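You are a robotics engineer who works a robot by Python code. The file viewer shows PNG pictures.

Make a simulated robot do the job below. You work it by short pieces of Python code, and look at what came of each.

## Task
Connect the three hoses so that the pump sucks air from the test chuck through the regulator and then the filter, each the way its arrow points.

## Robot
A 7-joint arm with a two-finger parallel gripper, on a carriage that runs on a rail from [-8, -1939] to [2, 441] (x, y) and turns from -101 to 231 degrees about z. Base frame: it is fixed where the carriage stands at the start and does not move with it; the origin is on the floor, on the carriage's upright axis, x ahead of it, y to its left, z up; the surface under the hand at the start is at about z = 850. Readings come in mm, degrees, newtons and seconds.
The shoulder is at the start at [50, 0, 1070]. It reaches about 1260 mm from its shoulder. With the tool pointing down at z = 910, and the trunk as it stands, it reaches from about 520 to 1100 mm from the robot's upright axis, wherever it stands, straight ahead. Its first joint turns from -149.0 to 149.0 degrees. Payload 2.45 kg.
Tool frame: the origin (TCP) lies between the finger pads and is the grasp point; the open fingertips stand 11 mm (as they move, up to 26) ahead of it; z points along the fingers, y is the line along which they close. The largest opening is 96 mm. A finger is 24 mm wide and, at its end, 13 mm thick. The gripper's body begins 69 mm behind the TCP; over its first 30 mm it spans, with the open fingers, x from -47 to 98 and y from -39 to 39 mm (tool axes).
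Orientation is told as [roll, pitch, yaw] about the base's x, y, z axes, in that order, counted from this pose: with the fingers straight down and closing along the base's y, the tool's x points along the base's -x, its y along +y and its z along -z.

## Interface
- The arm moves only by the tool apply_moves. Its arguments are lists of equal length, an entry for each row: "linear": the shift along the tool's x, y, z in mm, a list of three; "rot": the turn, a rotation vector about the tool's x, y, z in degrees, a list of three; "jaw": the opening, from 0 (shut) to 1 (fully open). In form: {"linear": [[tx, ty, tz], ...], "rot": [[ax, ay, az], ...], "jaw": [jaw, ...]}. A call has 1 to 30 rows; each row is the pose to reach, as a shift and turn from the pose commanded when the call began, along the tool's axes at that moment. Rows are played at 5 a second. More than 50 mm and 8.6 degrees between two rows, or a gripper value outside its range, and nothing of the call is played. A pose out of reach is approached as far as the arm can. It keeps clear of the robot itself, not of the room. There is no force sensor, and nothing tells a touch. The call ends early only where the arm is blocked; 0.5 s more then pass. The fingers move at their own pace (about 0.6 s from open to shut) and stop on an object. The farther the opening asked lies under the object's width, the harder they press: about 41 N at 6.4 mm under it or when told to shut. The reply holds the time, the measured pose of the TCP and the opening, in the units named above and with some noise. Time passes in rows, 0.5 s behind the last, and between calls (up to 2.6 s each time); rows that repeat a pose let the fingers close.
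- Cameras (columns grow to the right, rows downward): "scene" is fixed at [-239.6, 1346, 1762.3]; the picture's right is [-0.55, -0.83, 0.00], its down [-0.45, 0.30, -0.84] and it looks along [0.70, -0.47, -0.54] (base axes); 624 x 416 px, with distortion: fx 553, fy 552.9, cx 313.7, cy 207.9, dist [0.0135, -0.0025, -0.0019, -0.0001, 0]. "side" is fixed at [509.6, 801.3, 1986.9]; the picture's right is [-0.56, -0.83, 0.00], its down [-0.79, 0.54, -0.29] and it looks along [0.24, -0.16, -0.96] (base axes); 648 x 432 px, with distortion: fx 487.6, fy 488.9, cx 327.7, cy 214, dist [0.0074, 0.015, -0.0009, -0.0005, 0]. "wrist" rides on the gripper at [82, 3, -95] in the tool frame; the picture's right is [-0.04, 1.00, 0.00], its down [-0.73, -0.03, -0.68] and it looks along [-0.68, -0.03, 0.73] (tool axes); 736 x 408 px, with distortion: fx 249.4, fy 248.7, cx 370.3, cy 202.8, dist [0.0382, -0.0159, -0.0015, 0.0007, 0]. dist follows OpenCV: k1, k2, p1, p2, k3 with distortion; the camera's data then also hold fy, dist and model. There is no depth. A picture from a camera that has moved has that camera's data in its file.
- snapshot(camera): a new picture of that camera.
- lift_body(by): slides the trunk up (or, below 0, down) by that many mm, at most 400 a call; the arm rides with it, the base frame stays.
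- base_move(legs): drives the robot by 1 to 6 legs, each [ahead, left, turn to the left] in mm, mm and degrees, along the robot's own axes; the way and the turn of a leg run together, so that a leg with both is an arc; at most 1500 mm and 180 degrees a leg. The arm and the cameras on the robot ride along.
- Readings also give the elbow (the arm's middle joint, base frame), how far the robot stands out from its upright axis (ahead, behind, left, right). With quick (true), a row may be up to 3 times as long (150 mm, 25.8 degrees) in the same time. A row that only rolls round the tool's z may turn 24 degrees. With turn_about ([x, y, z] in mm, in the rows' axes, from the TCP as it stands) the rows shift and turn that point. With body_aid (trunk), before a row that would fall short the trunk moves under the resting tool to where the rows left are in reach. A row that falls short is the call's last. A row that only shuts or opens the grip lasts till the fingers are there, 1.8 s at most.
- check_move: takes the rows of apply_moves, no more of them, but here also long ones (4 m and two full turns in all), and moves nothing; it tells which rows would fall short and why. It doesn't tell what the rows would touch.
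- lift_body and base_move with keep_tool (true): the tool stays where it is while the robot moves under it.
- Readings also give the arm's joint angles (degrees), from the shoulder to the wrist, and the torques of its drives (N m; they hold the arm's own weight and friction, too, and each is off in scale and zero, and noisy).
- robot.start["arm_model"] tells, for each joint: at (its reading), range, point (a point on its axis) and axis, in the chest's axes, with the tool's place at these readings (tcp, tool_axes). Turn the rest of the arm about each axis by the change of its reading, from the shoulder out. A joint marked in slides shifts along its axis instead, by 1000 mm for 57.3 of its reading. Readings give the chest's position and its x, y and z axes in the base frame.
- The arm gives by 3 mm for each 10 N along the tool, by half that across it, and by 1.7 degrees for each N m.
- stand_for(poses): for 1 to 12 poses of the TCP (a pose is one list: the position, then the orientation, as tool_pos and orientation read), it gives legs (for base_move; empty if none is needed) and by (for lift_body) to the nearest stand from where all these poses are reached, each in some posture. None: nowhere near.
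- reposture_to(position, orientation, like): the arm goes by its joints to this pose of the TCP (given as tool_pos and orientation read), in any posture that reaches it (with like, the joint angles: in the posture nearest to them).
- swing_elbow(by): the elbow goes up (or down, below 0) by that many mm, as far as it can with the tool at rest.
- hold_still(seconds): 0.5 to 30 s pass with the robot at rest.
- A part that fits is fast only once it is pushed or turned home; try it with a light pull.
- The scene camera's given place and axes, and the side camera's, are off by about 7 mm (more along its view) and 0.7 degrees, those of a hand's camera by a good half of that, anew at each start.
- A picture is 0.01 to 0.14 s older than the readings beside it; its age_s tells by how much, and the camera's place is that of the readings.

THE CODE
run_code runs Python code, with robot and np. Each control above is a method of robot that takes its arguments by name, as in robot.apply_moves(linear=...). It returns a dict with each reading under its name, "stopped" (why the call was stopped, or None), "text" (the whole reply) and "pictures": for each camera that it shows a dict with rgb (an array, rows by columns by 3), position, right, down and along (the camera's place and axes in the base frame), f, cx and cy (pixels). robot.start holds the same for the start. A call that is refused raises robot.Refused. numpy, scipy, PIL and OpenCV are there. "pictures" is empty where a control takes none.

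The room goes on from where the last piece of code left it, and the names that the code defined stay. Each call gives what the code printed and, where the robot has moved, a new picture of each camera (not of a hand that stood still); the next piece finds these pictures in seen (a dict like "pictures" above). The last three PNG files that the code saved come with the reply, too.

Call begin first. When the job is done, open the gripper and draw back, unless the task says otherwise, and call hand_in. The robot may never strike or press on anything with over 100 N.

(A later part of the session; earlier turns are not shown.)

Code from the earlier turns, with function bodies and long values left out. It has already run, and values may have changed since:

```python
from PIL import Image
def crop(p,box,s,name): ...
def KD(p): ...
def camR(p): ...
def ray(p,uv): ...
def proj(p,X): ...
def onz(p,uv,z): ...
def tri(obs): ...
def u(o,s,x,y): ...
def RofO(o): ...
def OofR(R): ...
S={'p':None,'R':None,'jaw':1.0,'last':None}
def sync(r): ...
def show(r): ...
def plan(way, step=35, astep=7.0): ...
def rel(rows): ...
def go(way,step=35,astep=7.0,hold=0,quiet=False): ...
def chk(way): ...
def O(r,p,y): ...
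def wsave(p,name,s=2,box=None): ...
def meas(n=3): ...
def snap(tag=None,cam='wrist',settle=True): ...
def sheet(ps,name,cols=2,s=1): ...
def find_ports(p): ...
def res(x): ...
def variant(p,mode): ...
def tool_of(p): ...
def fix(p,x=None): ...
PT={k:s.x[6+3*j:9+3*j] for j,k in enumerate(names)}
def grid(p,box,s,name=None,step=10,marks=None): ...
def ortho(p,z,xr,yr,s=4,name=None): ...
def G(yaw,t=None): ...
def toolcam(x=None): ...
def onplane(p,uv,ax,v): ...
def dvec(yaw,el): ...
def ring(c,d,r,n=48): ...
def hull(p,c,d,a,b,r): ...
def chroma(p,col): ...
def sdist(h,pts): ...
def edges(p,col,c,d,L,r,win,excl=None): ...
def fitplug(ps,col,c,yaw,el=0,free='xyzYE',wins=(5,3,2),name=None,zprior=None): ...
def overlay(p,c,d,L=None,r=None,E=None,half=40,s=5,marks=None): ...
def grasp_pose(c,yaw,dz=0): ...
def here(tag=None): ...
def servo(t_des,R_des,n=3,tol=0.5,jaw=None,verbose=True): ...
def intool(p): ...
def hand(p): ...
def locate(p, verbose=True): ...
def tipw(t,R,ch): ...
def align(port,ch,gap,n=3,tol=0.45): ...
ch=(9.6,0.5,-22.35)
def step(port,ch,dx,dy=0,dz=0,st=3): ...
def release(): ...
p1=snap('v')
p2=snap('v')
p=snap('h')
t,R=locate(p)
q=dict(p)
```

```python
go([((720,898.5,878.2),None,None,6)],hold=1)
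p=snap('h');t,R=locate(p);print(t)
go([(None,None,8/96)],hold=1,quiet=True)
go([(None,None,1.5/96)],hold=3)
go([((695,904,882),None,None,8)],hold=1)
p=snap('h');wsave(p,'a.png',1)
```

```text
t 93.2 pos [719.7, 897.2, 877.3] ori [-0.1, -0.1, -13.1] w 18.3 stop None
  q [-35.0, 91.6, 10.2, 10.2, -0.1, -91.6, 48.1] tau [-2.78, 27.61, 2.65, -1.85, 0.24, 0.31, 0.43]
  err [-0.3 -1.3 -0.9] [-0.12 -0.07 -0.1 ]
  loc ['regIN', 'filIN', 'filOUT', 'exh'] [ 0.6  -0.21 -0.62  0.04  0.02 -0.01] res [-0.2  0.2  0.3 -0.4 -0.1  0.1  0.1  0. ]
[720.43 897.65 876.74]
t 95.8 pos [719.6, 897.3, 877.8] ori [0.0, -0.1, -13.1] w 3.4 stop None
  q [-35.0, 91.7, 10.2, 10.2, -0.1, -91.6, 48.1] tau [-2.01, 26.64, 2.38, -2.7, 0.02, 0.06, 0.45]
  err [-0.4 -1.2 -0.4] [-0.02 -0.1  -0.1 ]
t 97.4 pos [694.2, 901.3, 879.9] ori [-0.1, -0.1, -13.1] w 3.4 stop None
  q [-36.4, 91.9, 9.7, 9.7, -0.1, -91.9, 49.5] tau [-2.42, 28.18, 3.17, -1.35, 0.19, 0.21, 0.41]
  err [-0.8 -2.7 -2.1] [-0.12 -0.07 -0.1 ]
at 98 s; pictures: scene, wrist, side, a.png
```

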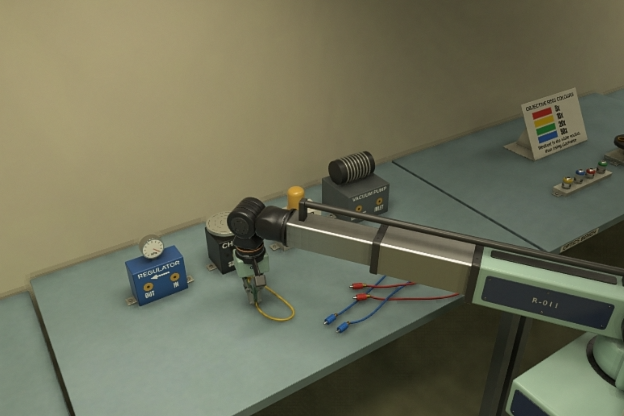

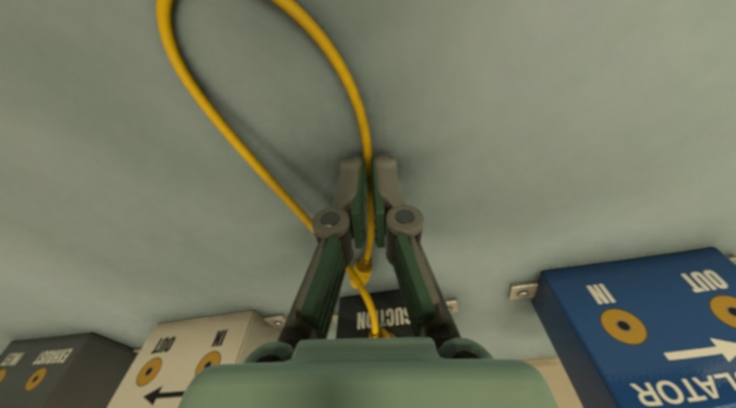

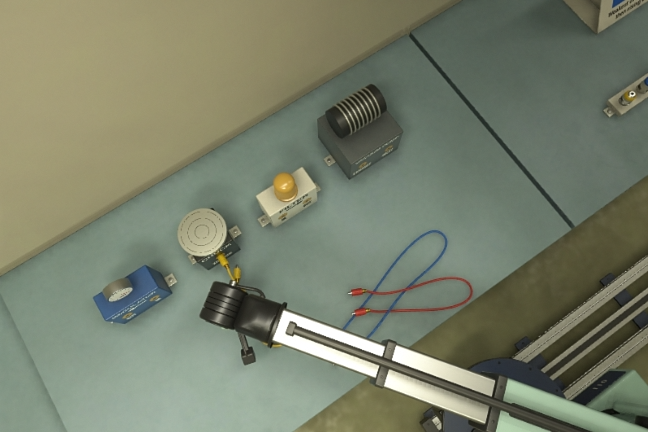

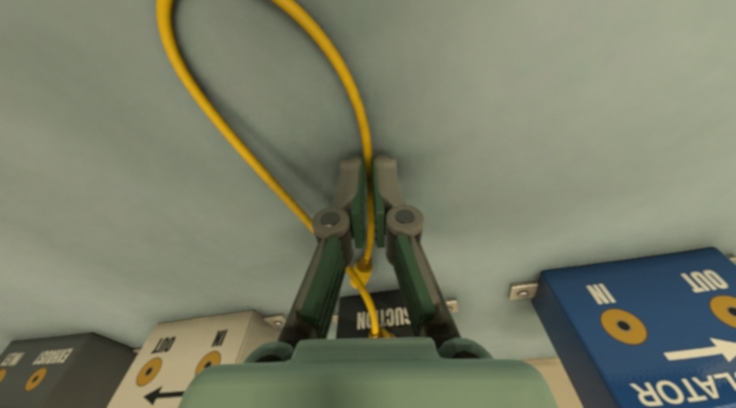

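```python
go([((680,935,884),G(10,0),None,10),((670,975,884),G(35,0),None,10),((670,975,879.5),None,None,4)],hold=2,quiet=True)
go([(None,None,16/96)],hold=3,quiet=True)
go([((670,975,910),None,None,10),((720,1000,950),G(10,-10),32/96)],hold=1)
p1=snap('v');robot.hold_still(seconds=4);p2=snap('v')
Image.fromarray(np.hstack([ortho(fix(q),857.6,(660,850),(860,1080),3.2) for q in (p1,p2)])).save('a.png')
```

```text
t 104.4 pos [718.3, 999.6, 948.5] ori [0.2, -9.9, 10.0] w 32.2 stop None
  q [-41.7, 96.2, 11.2, 11.2, -5.1, -87.6, 31.6] tau [-2.49, 29.78, 6.76, -0.85, -0.19, 0.33, 0.35]
  err [-1.7 -0.4 -1.5] [0.18 0.13 0.03]
at 109 s; pictures: scene, wrist, side, a.png
```

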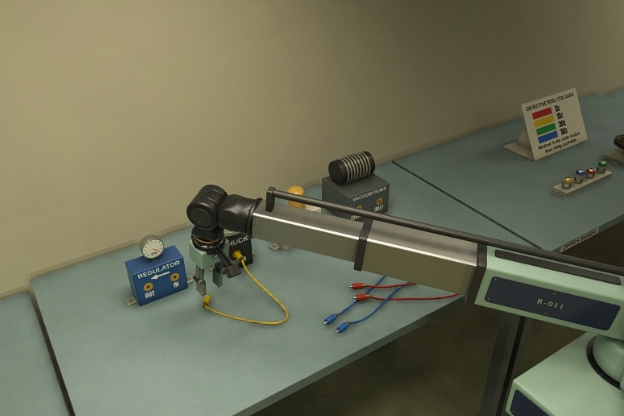

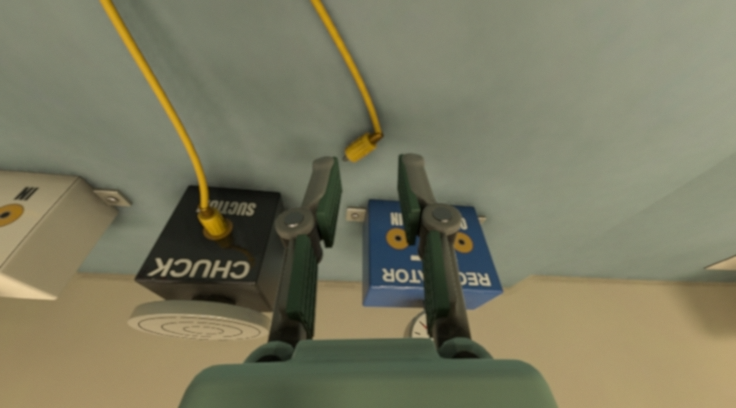

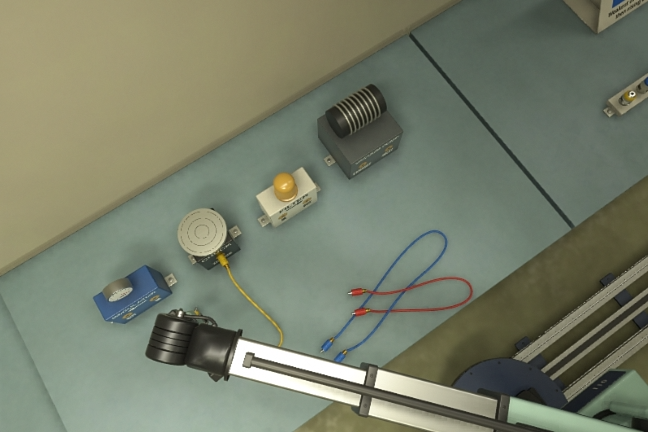

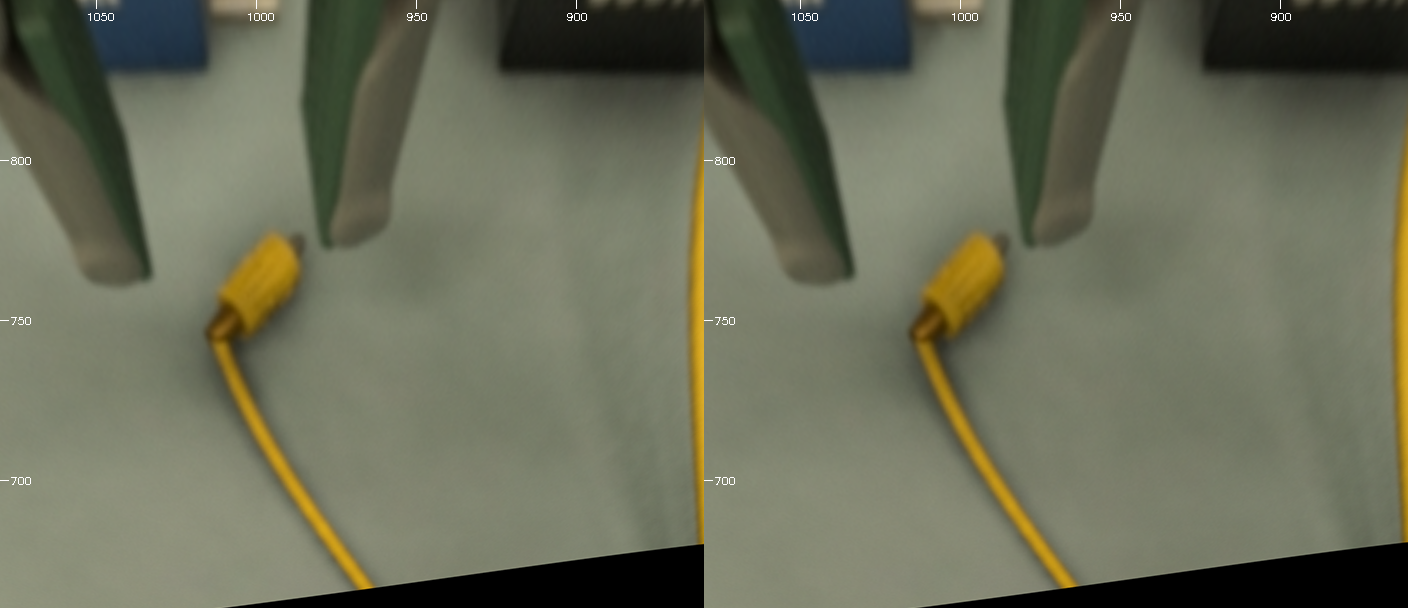

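```python
def lfix(p):
    q=dict(p);q['T']=locate(p,False);return fix(q)
x=fitplug([lfix(p2)],'y',(762,999,857.6),-42,free='xyY',name='a.png')
c=x[:3];yaw=x[3]
t,R=grasp_pose(c,yaw,15)
go([(t+[0,0,35],R,32/96),(t,R,32/96,12)],hold=1)
p3=snap('v');print(locate(p3)[0]-S['p'])
x=fitplug([lfix(p3)],'y',c,yaw,free='xyY',name='b.png')
x2=fitplug([lfix(p2),lfix(p3)],'y',c,yaw,free='xyzYE',name='c.png')
```

```text
fit [759.61 999.9  857.6  -40.3    0.    23.     7.3 ] rms 0.44 [51]
t 112.1 pos [752.2, 1004.7, 893.8] ori [0.1, -18.1, -40.1] w 32.2 stop None
  q [-43.6, 91.9, 12.5, 12.5, -18.0, -89.9, 83.5] tau [-2.04, 30.44, 1.86, -1.86, -0.5, 0.41, 0.4]
  err [ 0.6 -2.  -1. ] [ 0.01 -0.14  0.23]
  loc ['regIN'] [ 0.22  0.9   0.13  0.   -0.    0.01] res [ 0.2 -0. ]
[-0.01 -0.94 -1.22]
fit [ 759.57 1001.1   857.6   -41.32    0.     23.      7.3 ] rms 0.27 [67]
fit [760.94 999.89 856.17 -41.31   0.17  23.     7.3 ] rms 0.32 [51, 65]
at 113 s; pictures: scene, wrist, side, a.png, b.png, c.png
```

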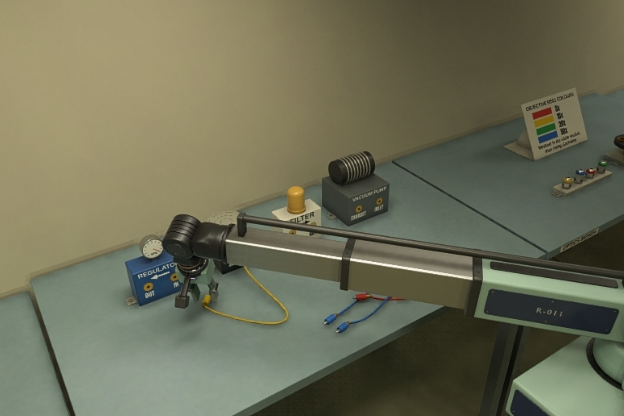

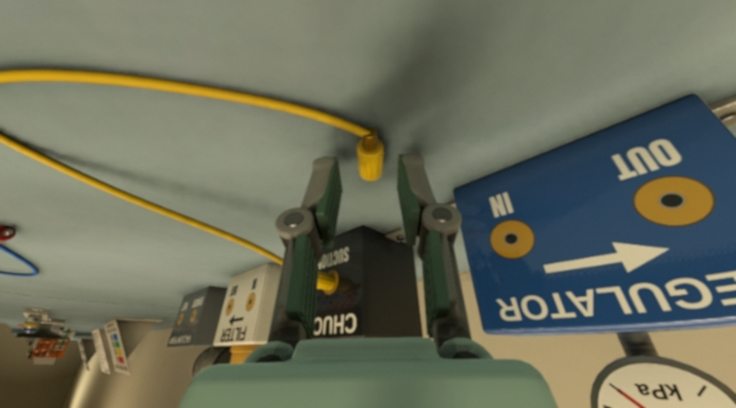

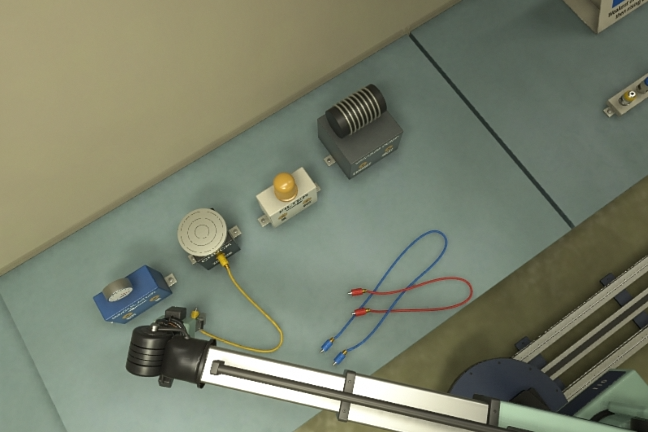

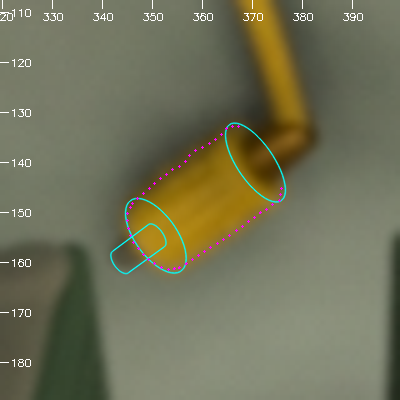

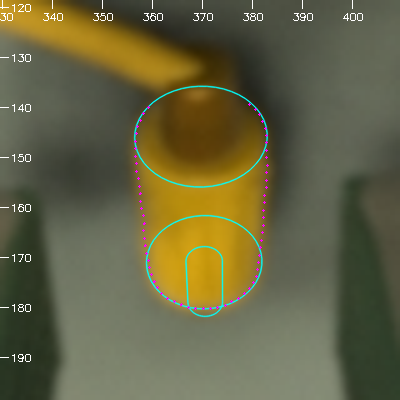

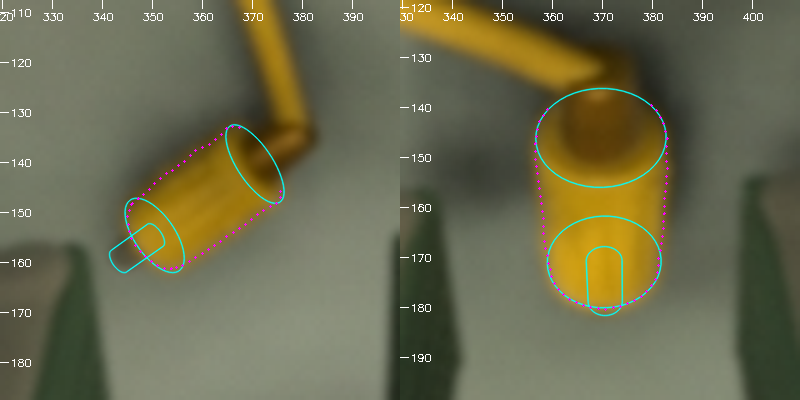

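```python
c=np.array([760.2,1000.4,857.3]);yaw=-41
t,R=grasp_pose(c,yaw,0)
go([(t+[0,0.6,0.9],R,None,6)],hold=1)
p=snap('g');print(locate(p)[0]-t)
h=fitplug([hand(p)],'y',(10.5,0,-22.35),0,free='xyY',name='a.png');h=fitplug([hand(p)],'y',(10.5,0,-22),0,free='xyzY')
```

```text
t 113.7 pos [751.6, 1007.9, 878.7] ori [-0.1, -18.1, -41.1] w 32.2 stop None
  q [-43.7, 90.9, 12.6, 12.6, -18.0, -89.4, 84.8] tau [-1.9, 30.54, 2.06, -2.41, -0.48, 0.34, 0.52]
  err [-0.68  0.01 -2.  ] [-0.14 -0.01 -0.13]
  loc ['regIN'] [ 0.01  0.02  0.04  0.   -0.    0.  ] res [0. 0.]
[-0.5   0.77 -1.  ]
fit [ 11.69  -0.12 -22.35  -0.28   0.    23.     7.3 ] rms 0.3 [66]
fit [ 11.91  -0.13 -22.5   -0.27   0.    23.     7.3 ] rms 0.29 [66]
at 114 s; pictures: scene, wrist, side, a.png
```

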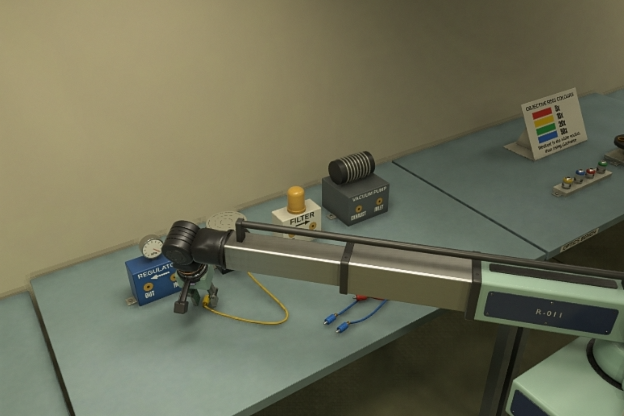

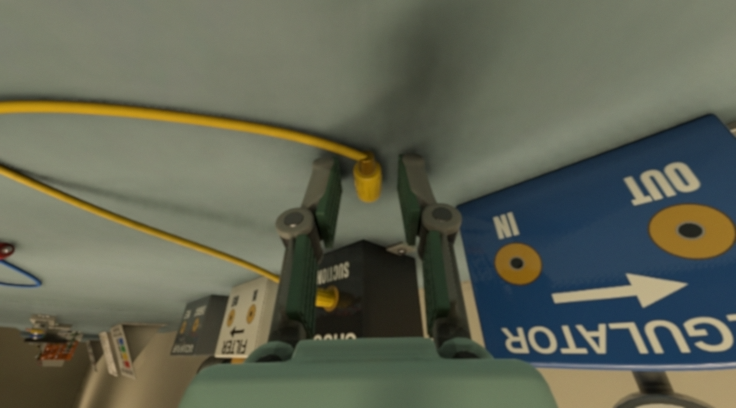

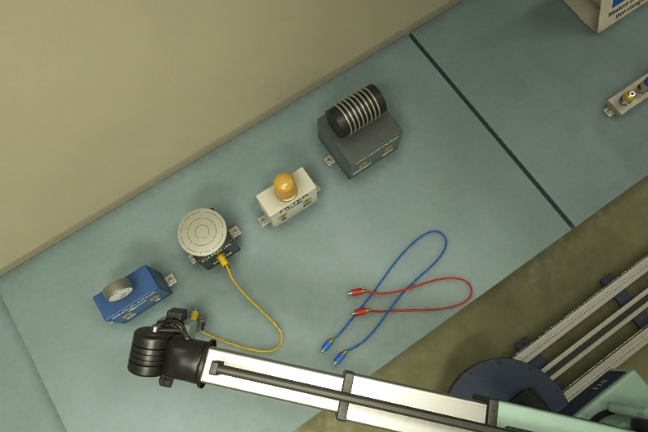

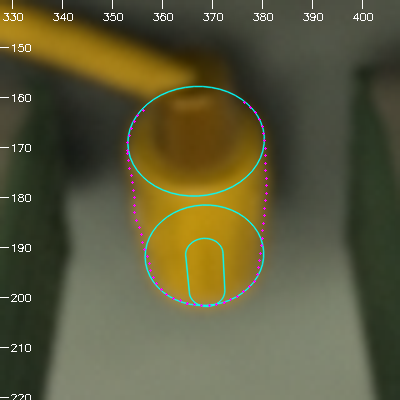

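```python
def close(col):
    go([(None,None,22/96),(None,None,16/96),(None,None,0)],hold=4)
    p=snap('closed')
    h=fitplug([hand(p)],col,(10.5,0.4,-22.2),0,free='xyY');h2=fitplug([hand(p)],col,(10.5,0.4,-22.2),0,free='xyzY')
    return p,h,h2
pc,h,h2=close('y')
P1=PT['regIN']
go([(S['p']+[0,0,20],None,0,10),((755,1025,921),G(-20),0,15),((775,P1[1]+1,P1[2]+23),G(0),0,15)],hold=2)
p=snap('pre')
Image.fromarray(np.hstack([grid(q,(335,135,405,230),7) for q in (pc,p)])).save('a.png')
```

```text
t 116.1 pos [751.7, 1008.0, 878.8] ori [-0.1, -18.1, -41.1] w 14.6 stop None
  q [-43.7, 91.0, 12.6, 12.6, -18.0, -89.4, 84.8] tau [-2.17, 30.3, 2.46, -2.43, -0.53, 0.23, 0.42]
  err [-0.58  0.11 -1.9 ] [-0.14 -0.01 -0.13]
fit [ 11.43   0.46 -22.2   -0.35   0.    23.     7.3 ] rms 0.33 [65]
fit [ 13.69   0.4  -23.61  -0.4    0.    23.     7.3 ] rms 0.21 [64]
t 118.8 pos [774.0, 1045.4, 920.2] ori [0.1, -18.2, -0.1] w 14.6 stop None
  q [-43.2, 93.6, 12.6, 12.6, -12.4, -80.2, 43.9] tau [-1.82, 30.15, 3.73, -1.6, -0.2, 0.59, 0.47]
  err [-1.   -1.09 -1.42] [ 0.09 -0.2  -0.07]
at 119 s; pictures: scene, wrist, side, a.png
```

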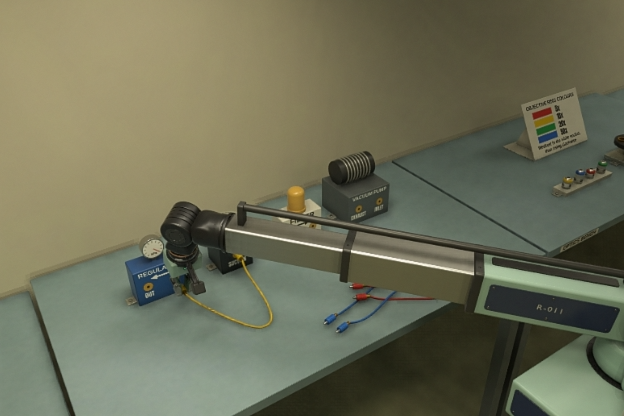

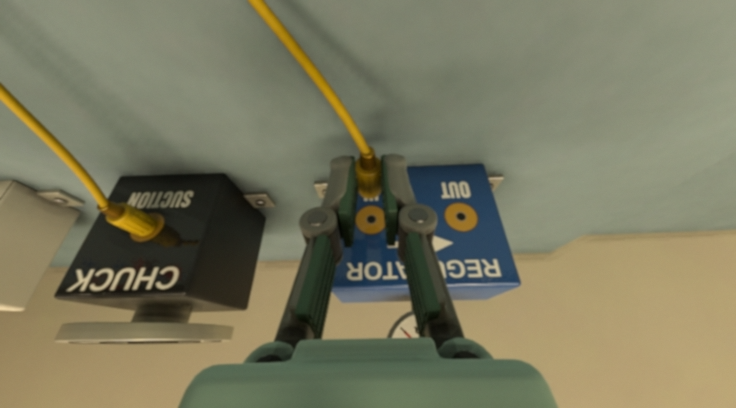

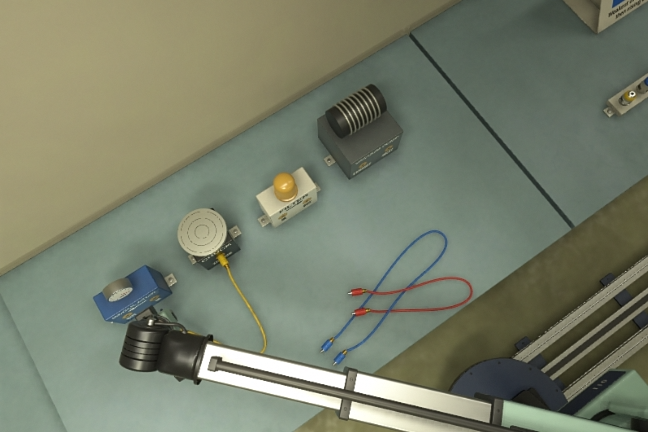

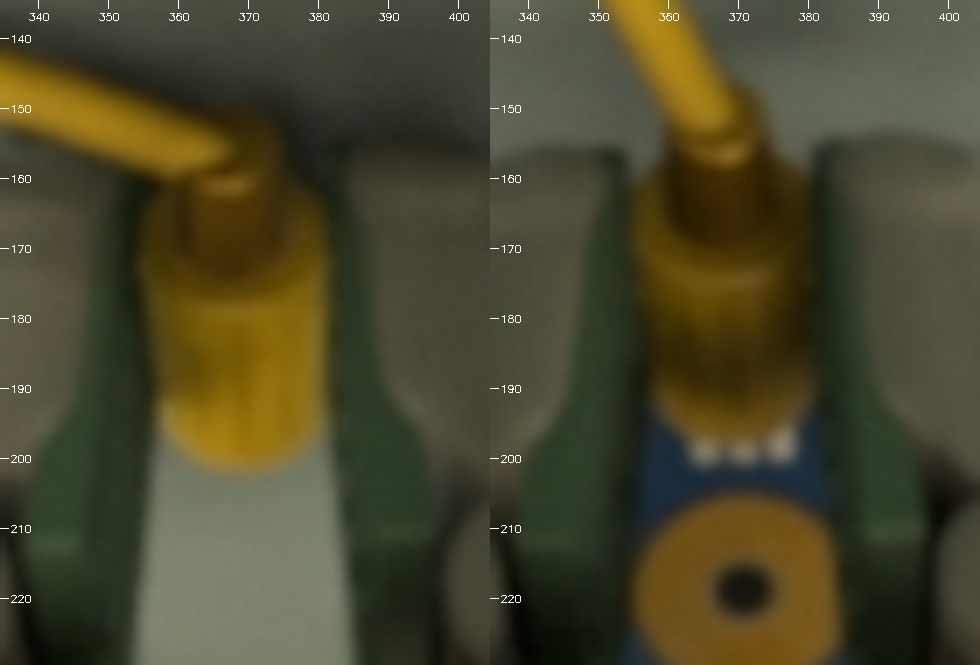

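```python
robot.hold_still(seconds=2);p2=snap('pre');print(S['last']['gripper_width'])
Image.fromarray(np.hstack([grid(q,(335,135,405,230),7) for q in (pc,p,p2)])).save('a.png')
hs=[hand(p),hand(p2)]
fitplug(hs,'y',(11.4,0.4,-24.5),0,free='yzY')
fitplug(hs,'y',(11.4,0.4,-24.5),0,free='yzYE',name='b.png')
fitplug(hs,'y',(11.4,0.4,-24.5),0,free='xyzYE',name='c.png')
```

```text
14.6
fit [ 11.4    0.61 -24.3   -0.27   0.    23.     7.3 ] rms 0.61 [61, 62]
fit [ 11.4    0.6  -24.27  -0.28  -0.39  23.     7.3 ] rms 0.62 [61, 62]
fit [ 18.71   0.25 -29.62   0.13   9.33  23.     7.3 ] rms 0.32 [60, 61]
at 122 s; pictures: scene, wrist, side, a.png, b.png, c.png
```

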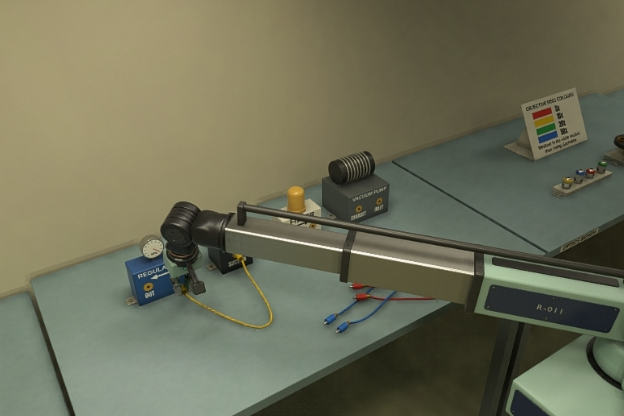

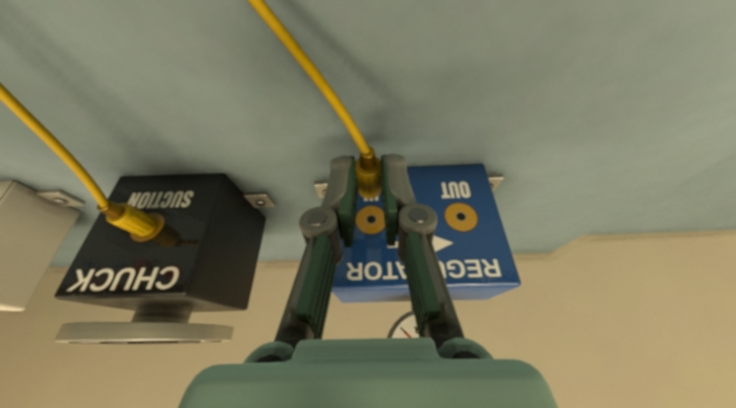

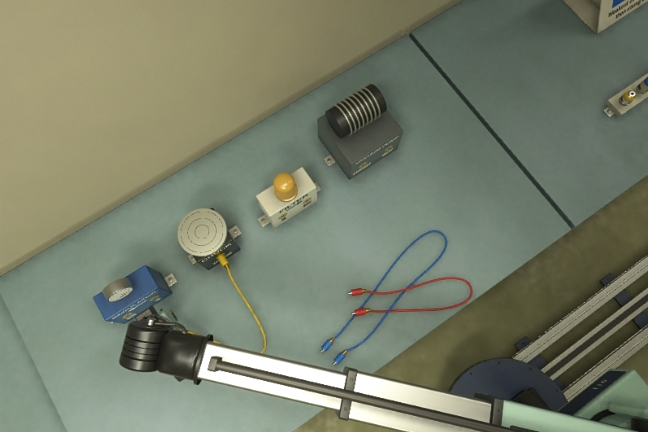

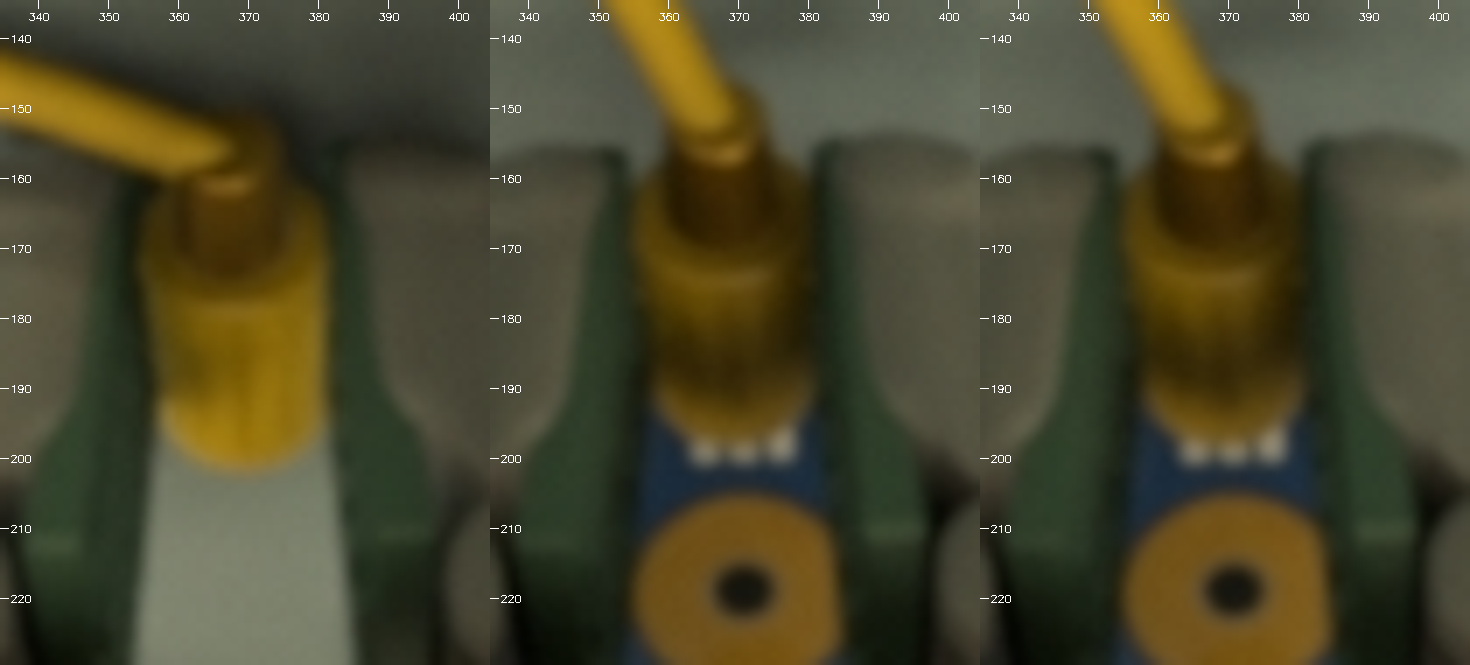

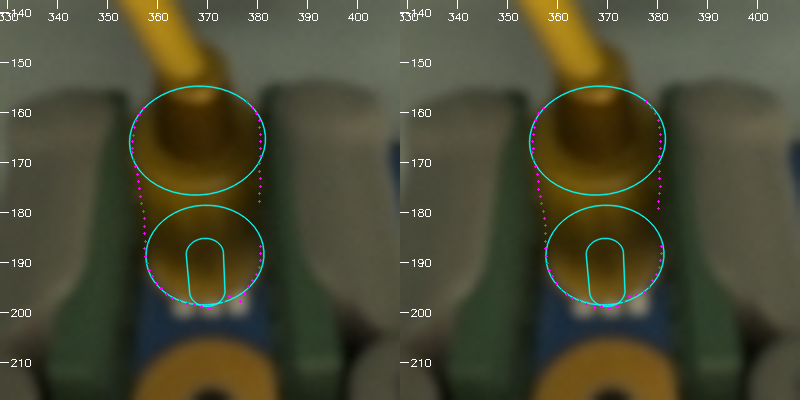

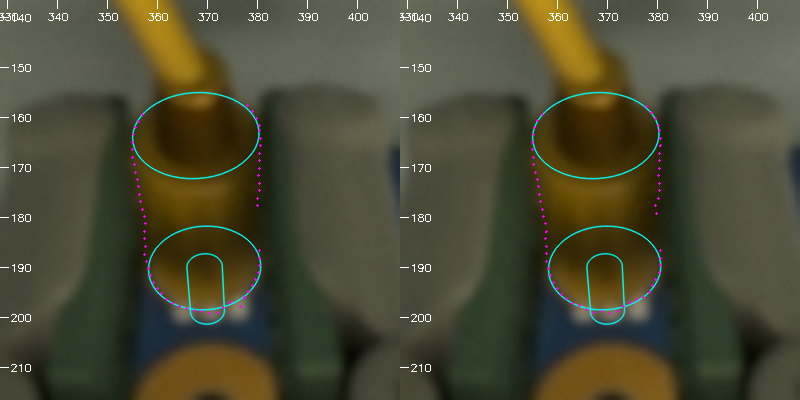

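```python
ch=(11.4,0.5,-24.2)
p=align('regIN',ch,12)
ps=[p,step('regIN',ch,9)]
for i in range(3): ps.append(step('regIN',ch,3))
Image.fromarray(np.hstack([grid(q,(335,135,405,230),5) for q in ps])).save('a.png')
```

```text
loc ['regOUT', 'regIN'] [-0.26  0.16 -0.02 -0.02  0.    0.02] res [ 0.2 -0.7 -0.1  0.4]
 tip err [17.67 -0.6   2.39] cmd-est [1.67 0.92 1.32]
  loc ['regOUT', 'regIN'] [-0.34  0.3  -0.07 -0.03  0.    0.02] res [ 0.2 -0.9 -0.1  0.5]
 tip err [-1.16 -0.34 -0.36] cmd-est [0.5  0.58 0.95]
tip-port [-2.19  0.27  1.04] cmd-est [0.75 0.61 0.13] rot [-0.19  0.03  0.11] tau [-1.83, 31.07, 3.25, -1.29, -0.37, 0.29, 0.44] w 14.6
tip-port [-0.12  0.25  1.07] cmd-est [1.61 0.63 0.02] rot [-0.19  0.18  0.11] tau [-0.36, 30.6, 7.4, 1.62, -0.85, 0.84, 0.41] w 14.6
tip-port [1.02 0.19 1.27] cmd-est [ 3.29  0.66 -0.41] rot [-0.21  0.6   0.07] tau [1.68, 32.4, 9.59, 3.45, -1.41, 1.41, 0.41] w 14.6
tip-port [2.   0.24 1.06] cmd-est [ 5.34  0.53 -0.16] rot [-0.23  0.52 -0.05] tau [2.67, 31.43, 12.52, 4.42, -1.81, 1.77, 0.35] w 14.6
at 129 s; pictures: scene, wrist, side, a.png
```

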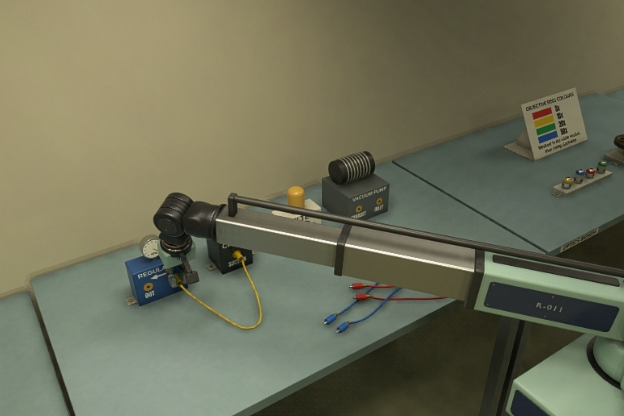

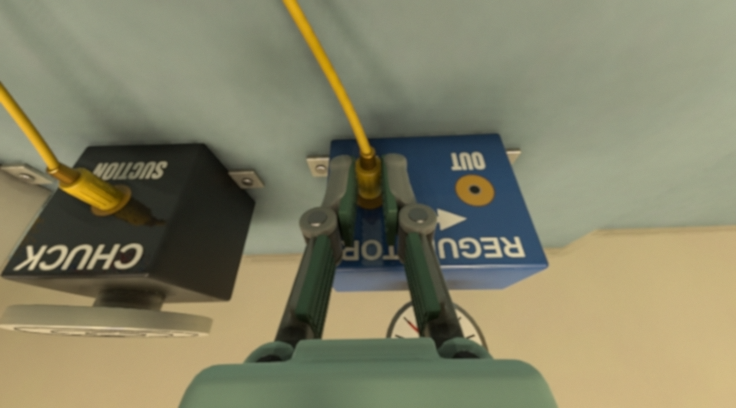

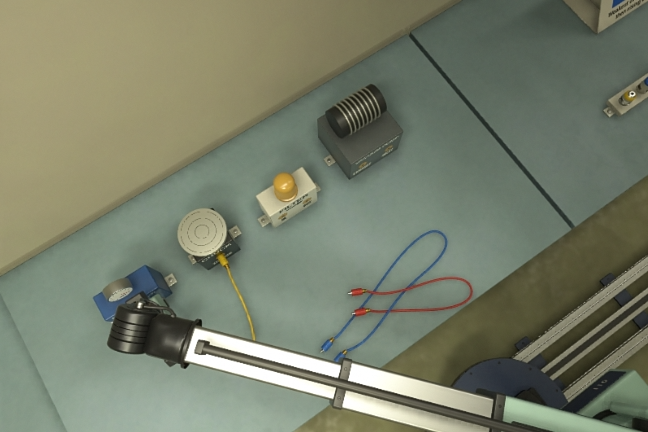

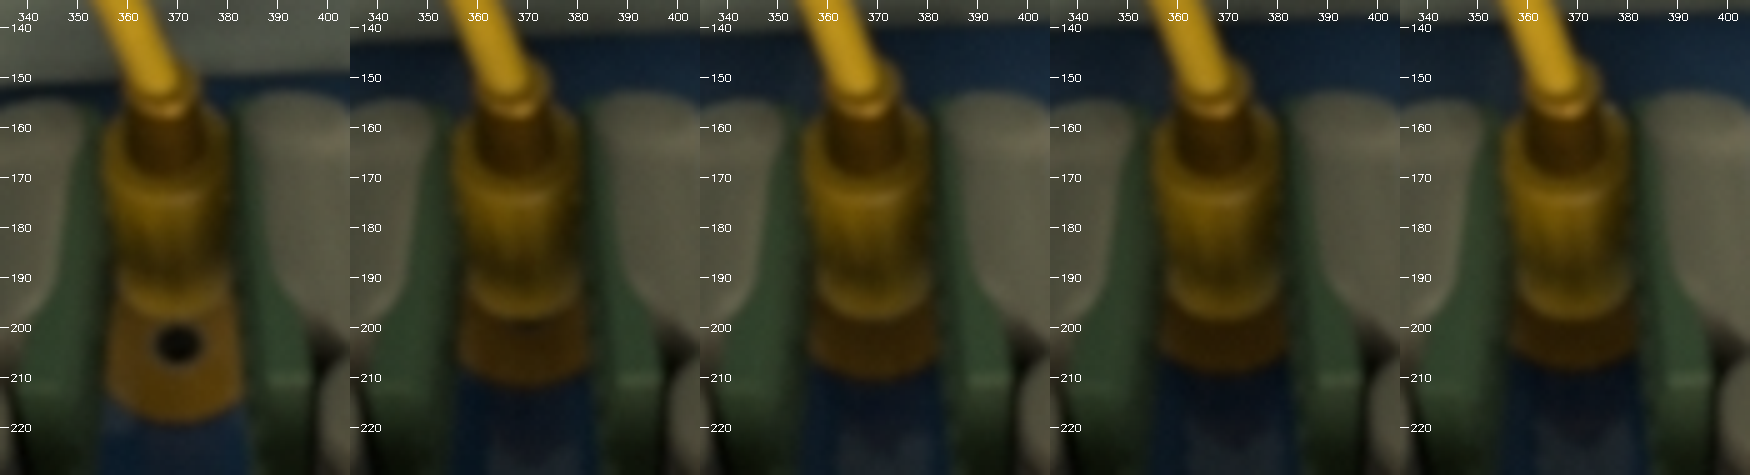

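```python
ps=[step('regIN',ch,3,0,-0.5)]
for i in range(3): ps.append(step('regIN',ch,3))
Image.fromarray(np.hstack([grid(q,(335,135,405,230),5) for q in ps])).save('a.png')
```

```text
tip-port [5.02 0.07 1.42] cmd-est [ 5.29  0.74 -1.07] rot [-0.22  0.6   0.02] tau [3.84, 31.11, 12.22, 3.99, -1.89, 1.81, 0.45] w 14.6
tip-port [7.47 0.36 0.91] cmd-est [ 5.81  0.39 -0.59] rot [-0.22  0.67 -0.1 ] tau [5.0, 31.75, 14.15, 6.69, -2.34, 1.95, 0.47] w 14.6
tip-port [7.07 0.18 1.01] cmd-est [ 9.02  0.56 -0.94] rot [-0.24  1.12 -0.1 ] tau [8.88, 32.86, 24.21, 13.44, -3.69, 3.36, 0.36] w 14.6
tip-port [7.69 0.51 0.52] cmd-est [11.18  0.24 -0.73] rot [-0.36  1.61  0.  ] tau [13.14, 34.42, 28.67, 16.65, -4.96, 4.26, 0.3] w 14.6
at 133 s; pictures: scene, wrist, side, a.png
```

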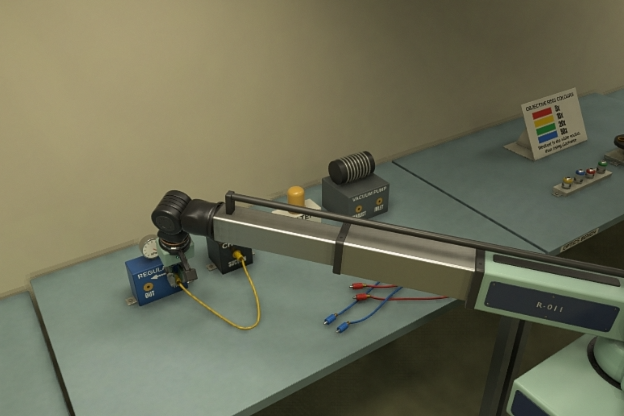

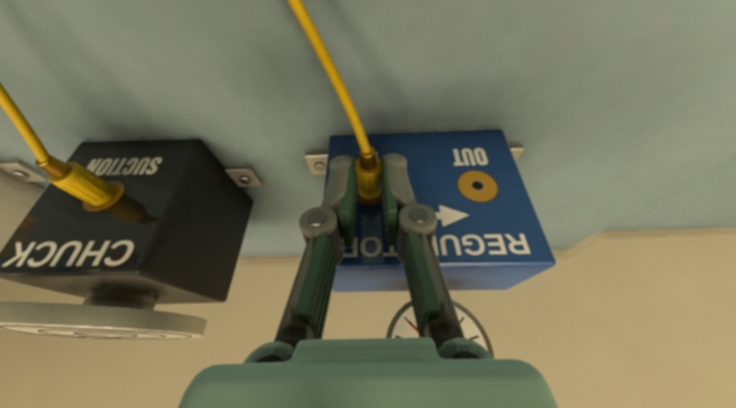

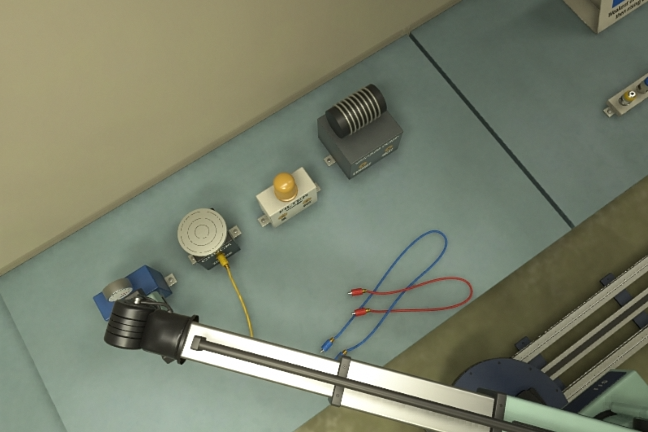

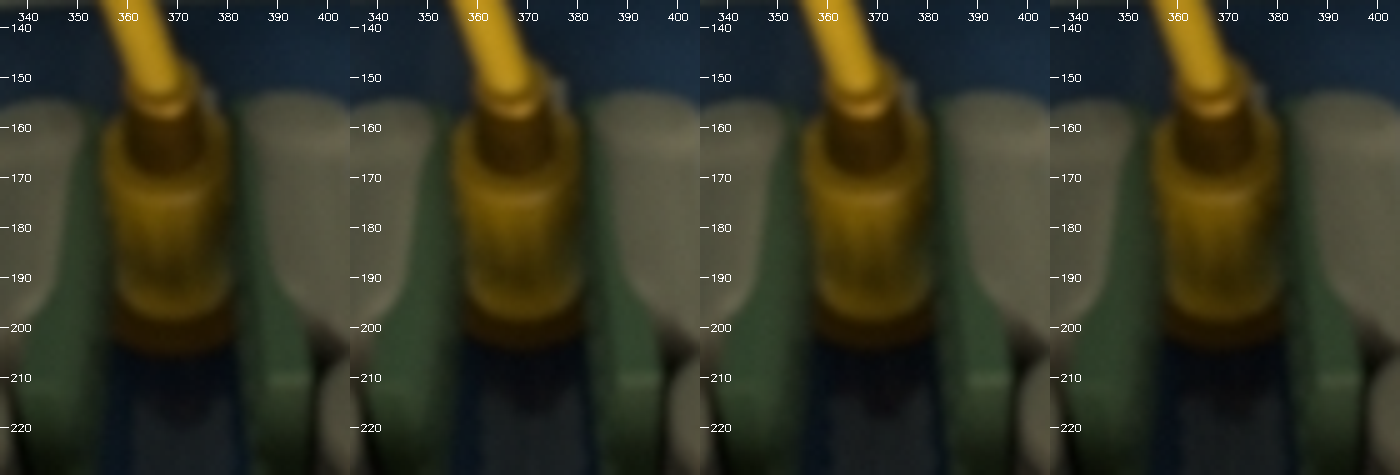

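```python
step('regIN',ch,-10)
pa_=step('regIN',ch,-3.5)
pb_=step('regIN',ch,3)
Image.fromarray(np.hstack([grid(q,(335,135,405,230),5) for q in (ps[-1],pa_,pb_)])).save('a.png')
```

```text
tip-port [7.09 0.19 0.95] cmd-est [ 2.3   0.69 -0.48] rot [-0.11  0.4   0.05] tau [1.68, 30.09, 9.23, 1.45, -1.32, 1.09, 0.37] w 14.6
tip-port [6.82 0.08 1.07] cmd-est [-0.69  0.81 -0.3 ] rot [-0.13 -0.15  0.08] tau [-2.62, 28.73, -0.06, -3.88, 0.09, -0.03, 0.41] w 14.6
tip-port [7.16 0.3  0.79] cmd-est [ 1.87  0.47 -0.16] rot [-0.22  0.1  -0.07] tau [-0.37, 30.33, 7.4, 1.4, -0.38, 0.67, 0.35] w 14.6
at 137 s; pictures: scene, wrist, side, a.png
```

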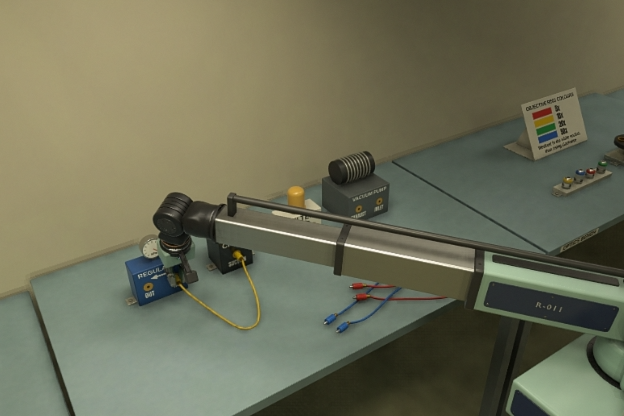

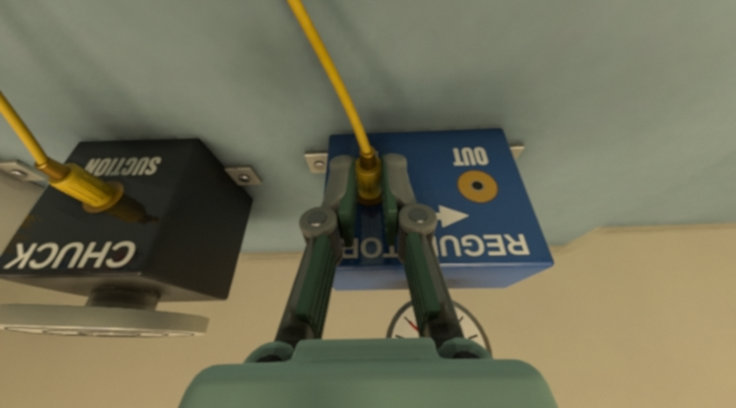

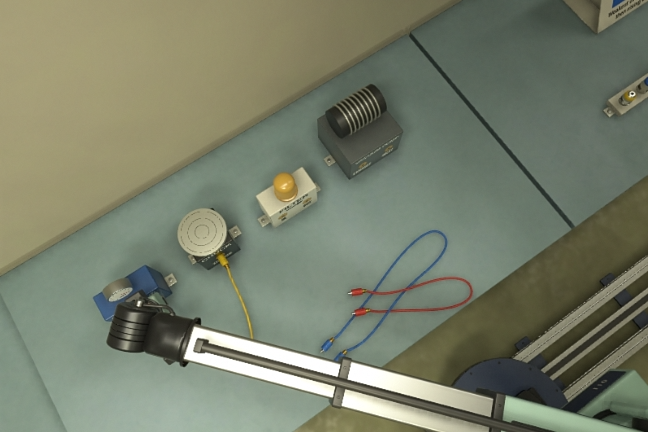

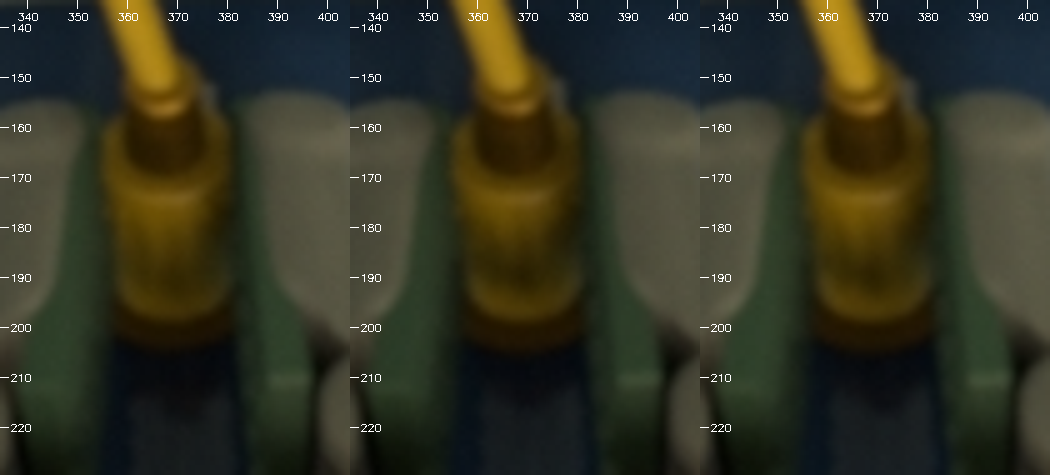

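```python
release()
go([((765,965,965),G(0,-5),60/96)],hold=1,quiet=True);pv=snap('v');wsave(pv,'a.png')
go([((620,760,1000),G(30,0),60/96),((575,700,960),G(64,5),60/96)],hold=1);pr1=snap('v')
go([((560,720,960),G(0,10),96/96)],hold=1);pr2=snap('v')
Image.fromarray(np.hstack([ortho(fix(q),857.6,(470,650),(560,830),3.2) for q in (pr1,pr2)])).save('b.png')
```

```text
t 145.5 pos [575.1, 699.6, 960.0] ori [-0.1, 4.8, 64.0] w 59.7 stop None
  q [-28.3, 99.9, 4.4, 4.4, -2.9, -103.7, -36.3] tau [-2.22, 21.22, 8.42, 1.4, -0.18, 0.13, 0.38]
  err [ 0.1 -0.4  0. ] [ 0.14 -0.18  0.01]
t 148.5 pos [559.4, 719.5, 958.5] ori [-0.1, 10.0, 0.1] w 95.6 stop None
  q [-28.0, 99.4, 4.8, 4.8, 4.7, -108.3, 29.1] tau [-1.2, 21.27, 8.62, 1.14, 0.42, 0.17, 0.49]
  err [-0.6 -0.5 -1.5] [-0.1  -0.    0.12]
at 149 s; pictures: scene, wrist, side, a.png, b.png
```

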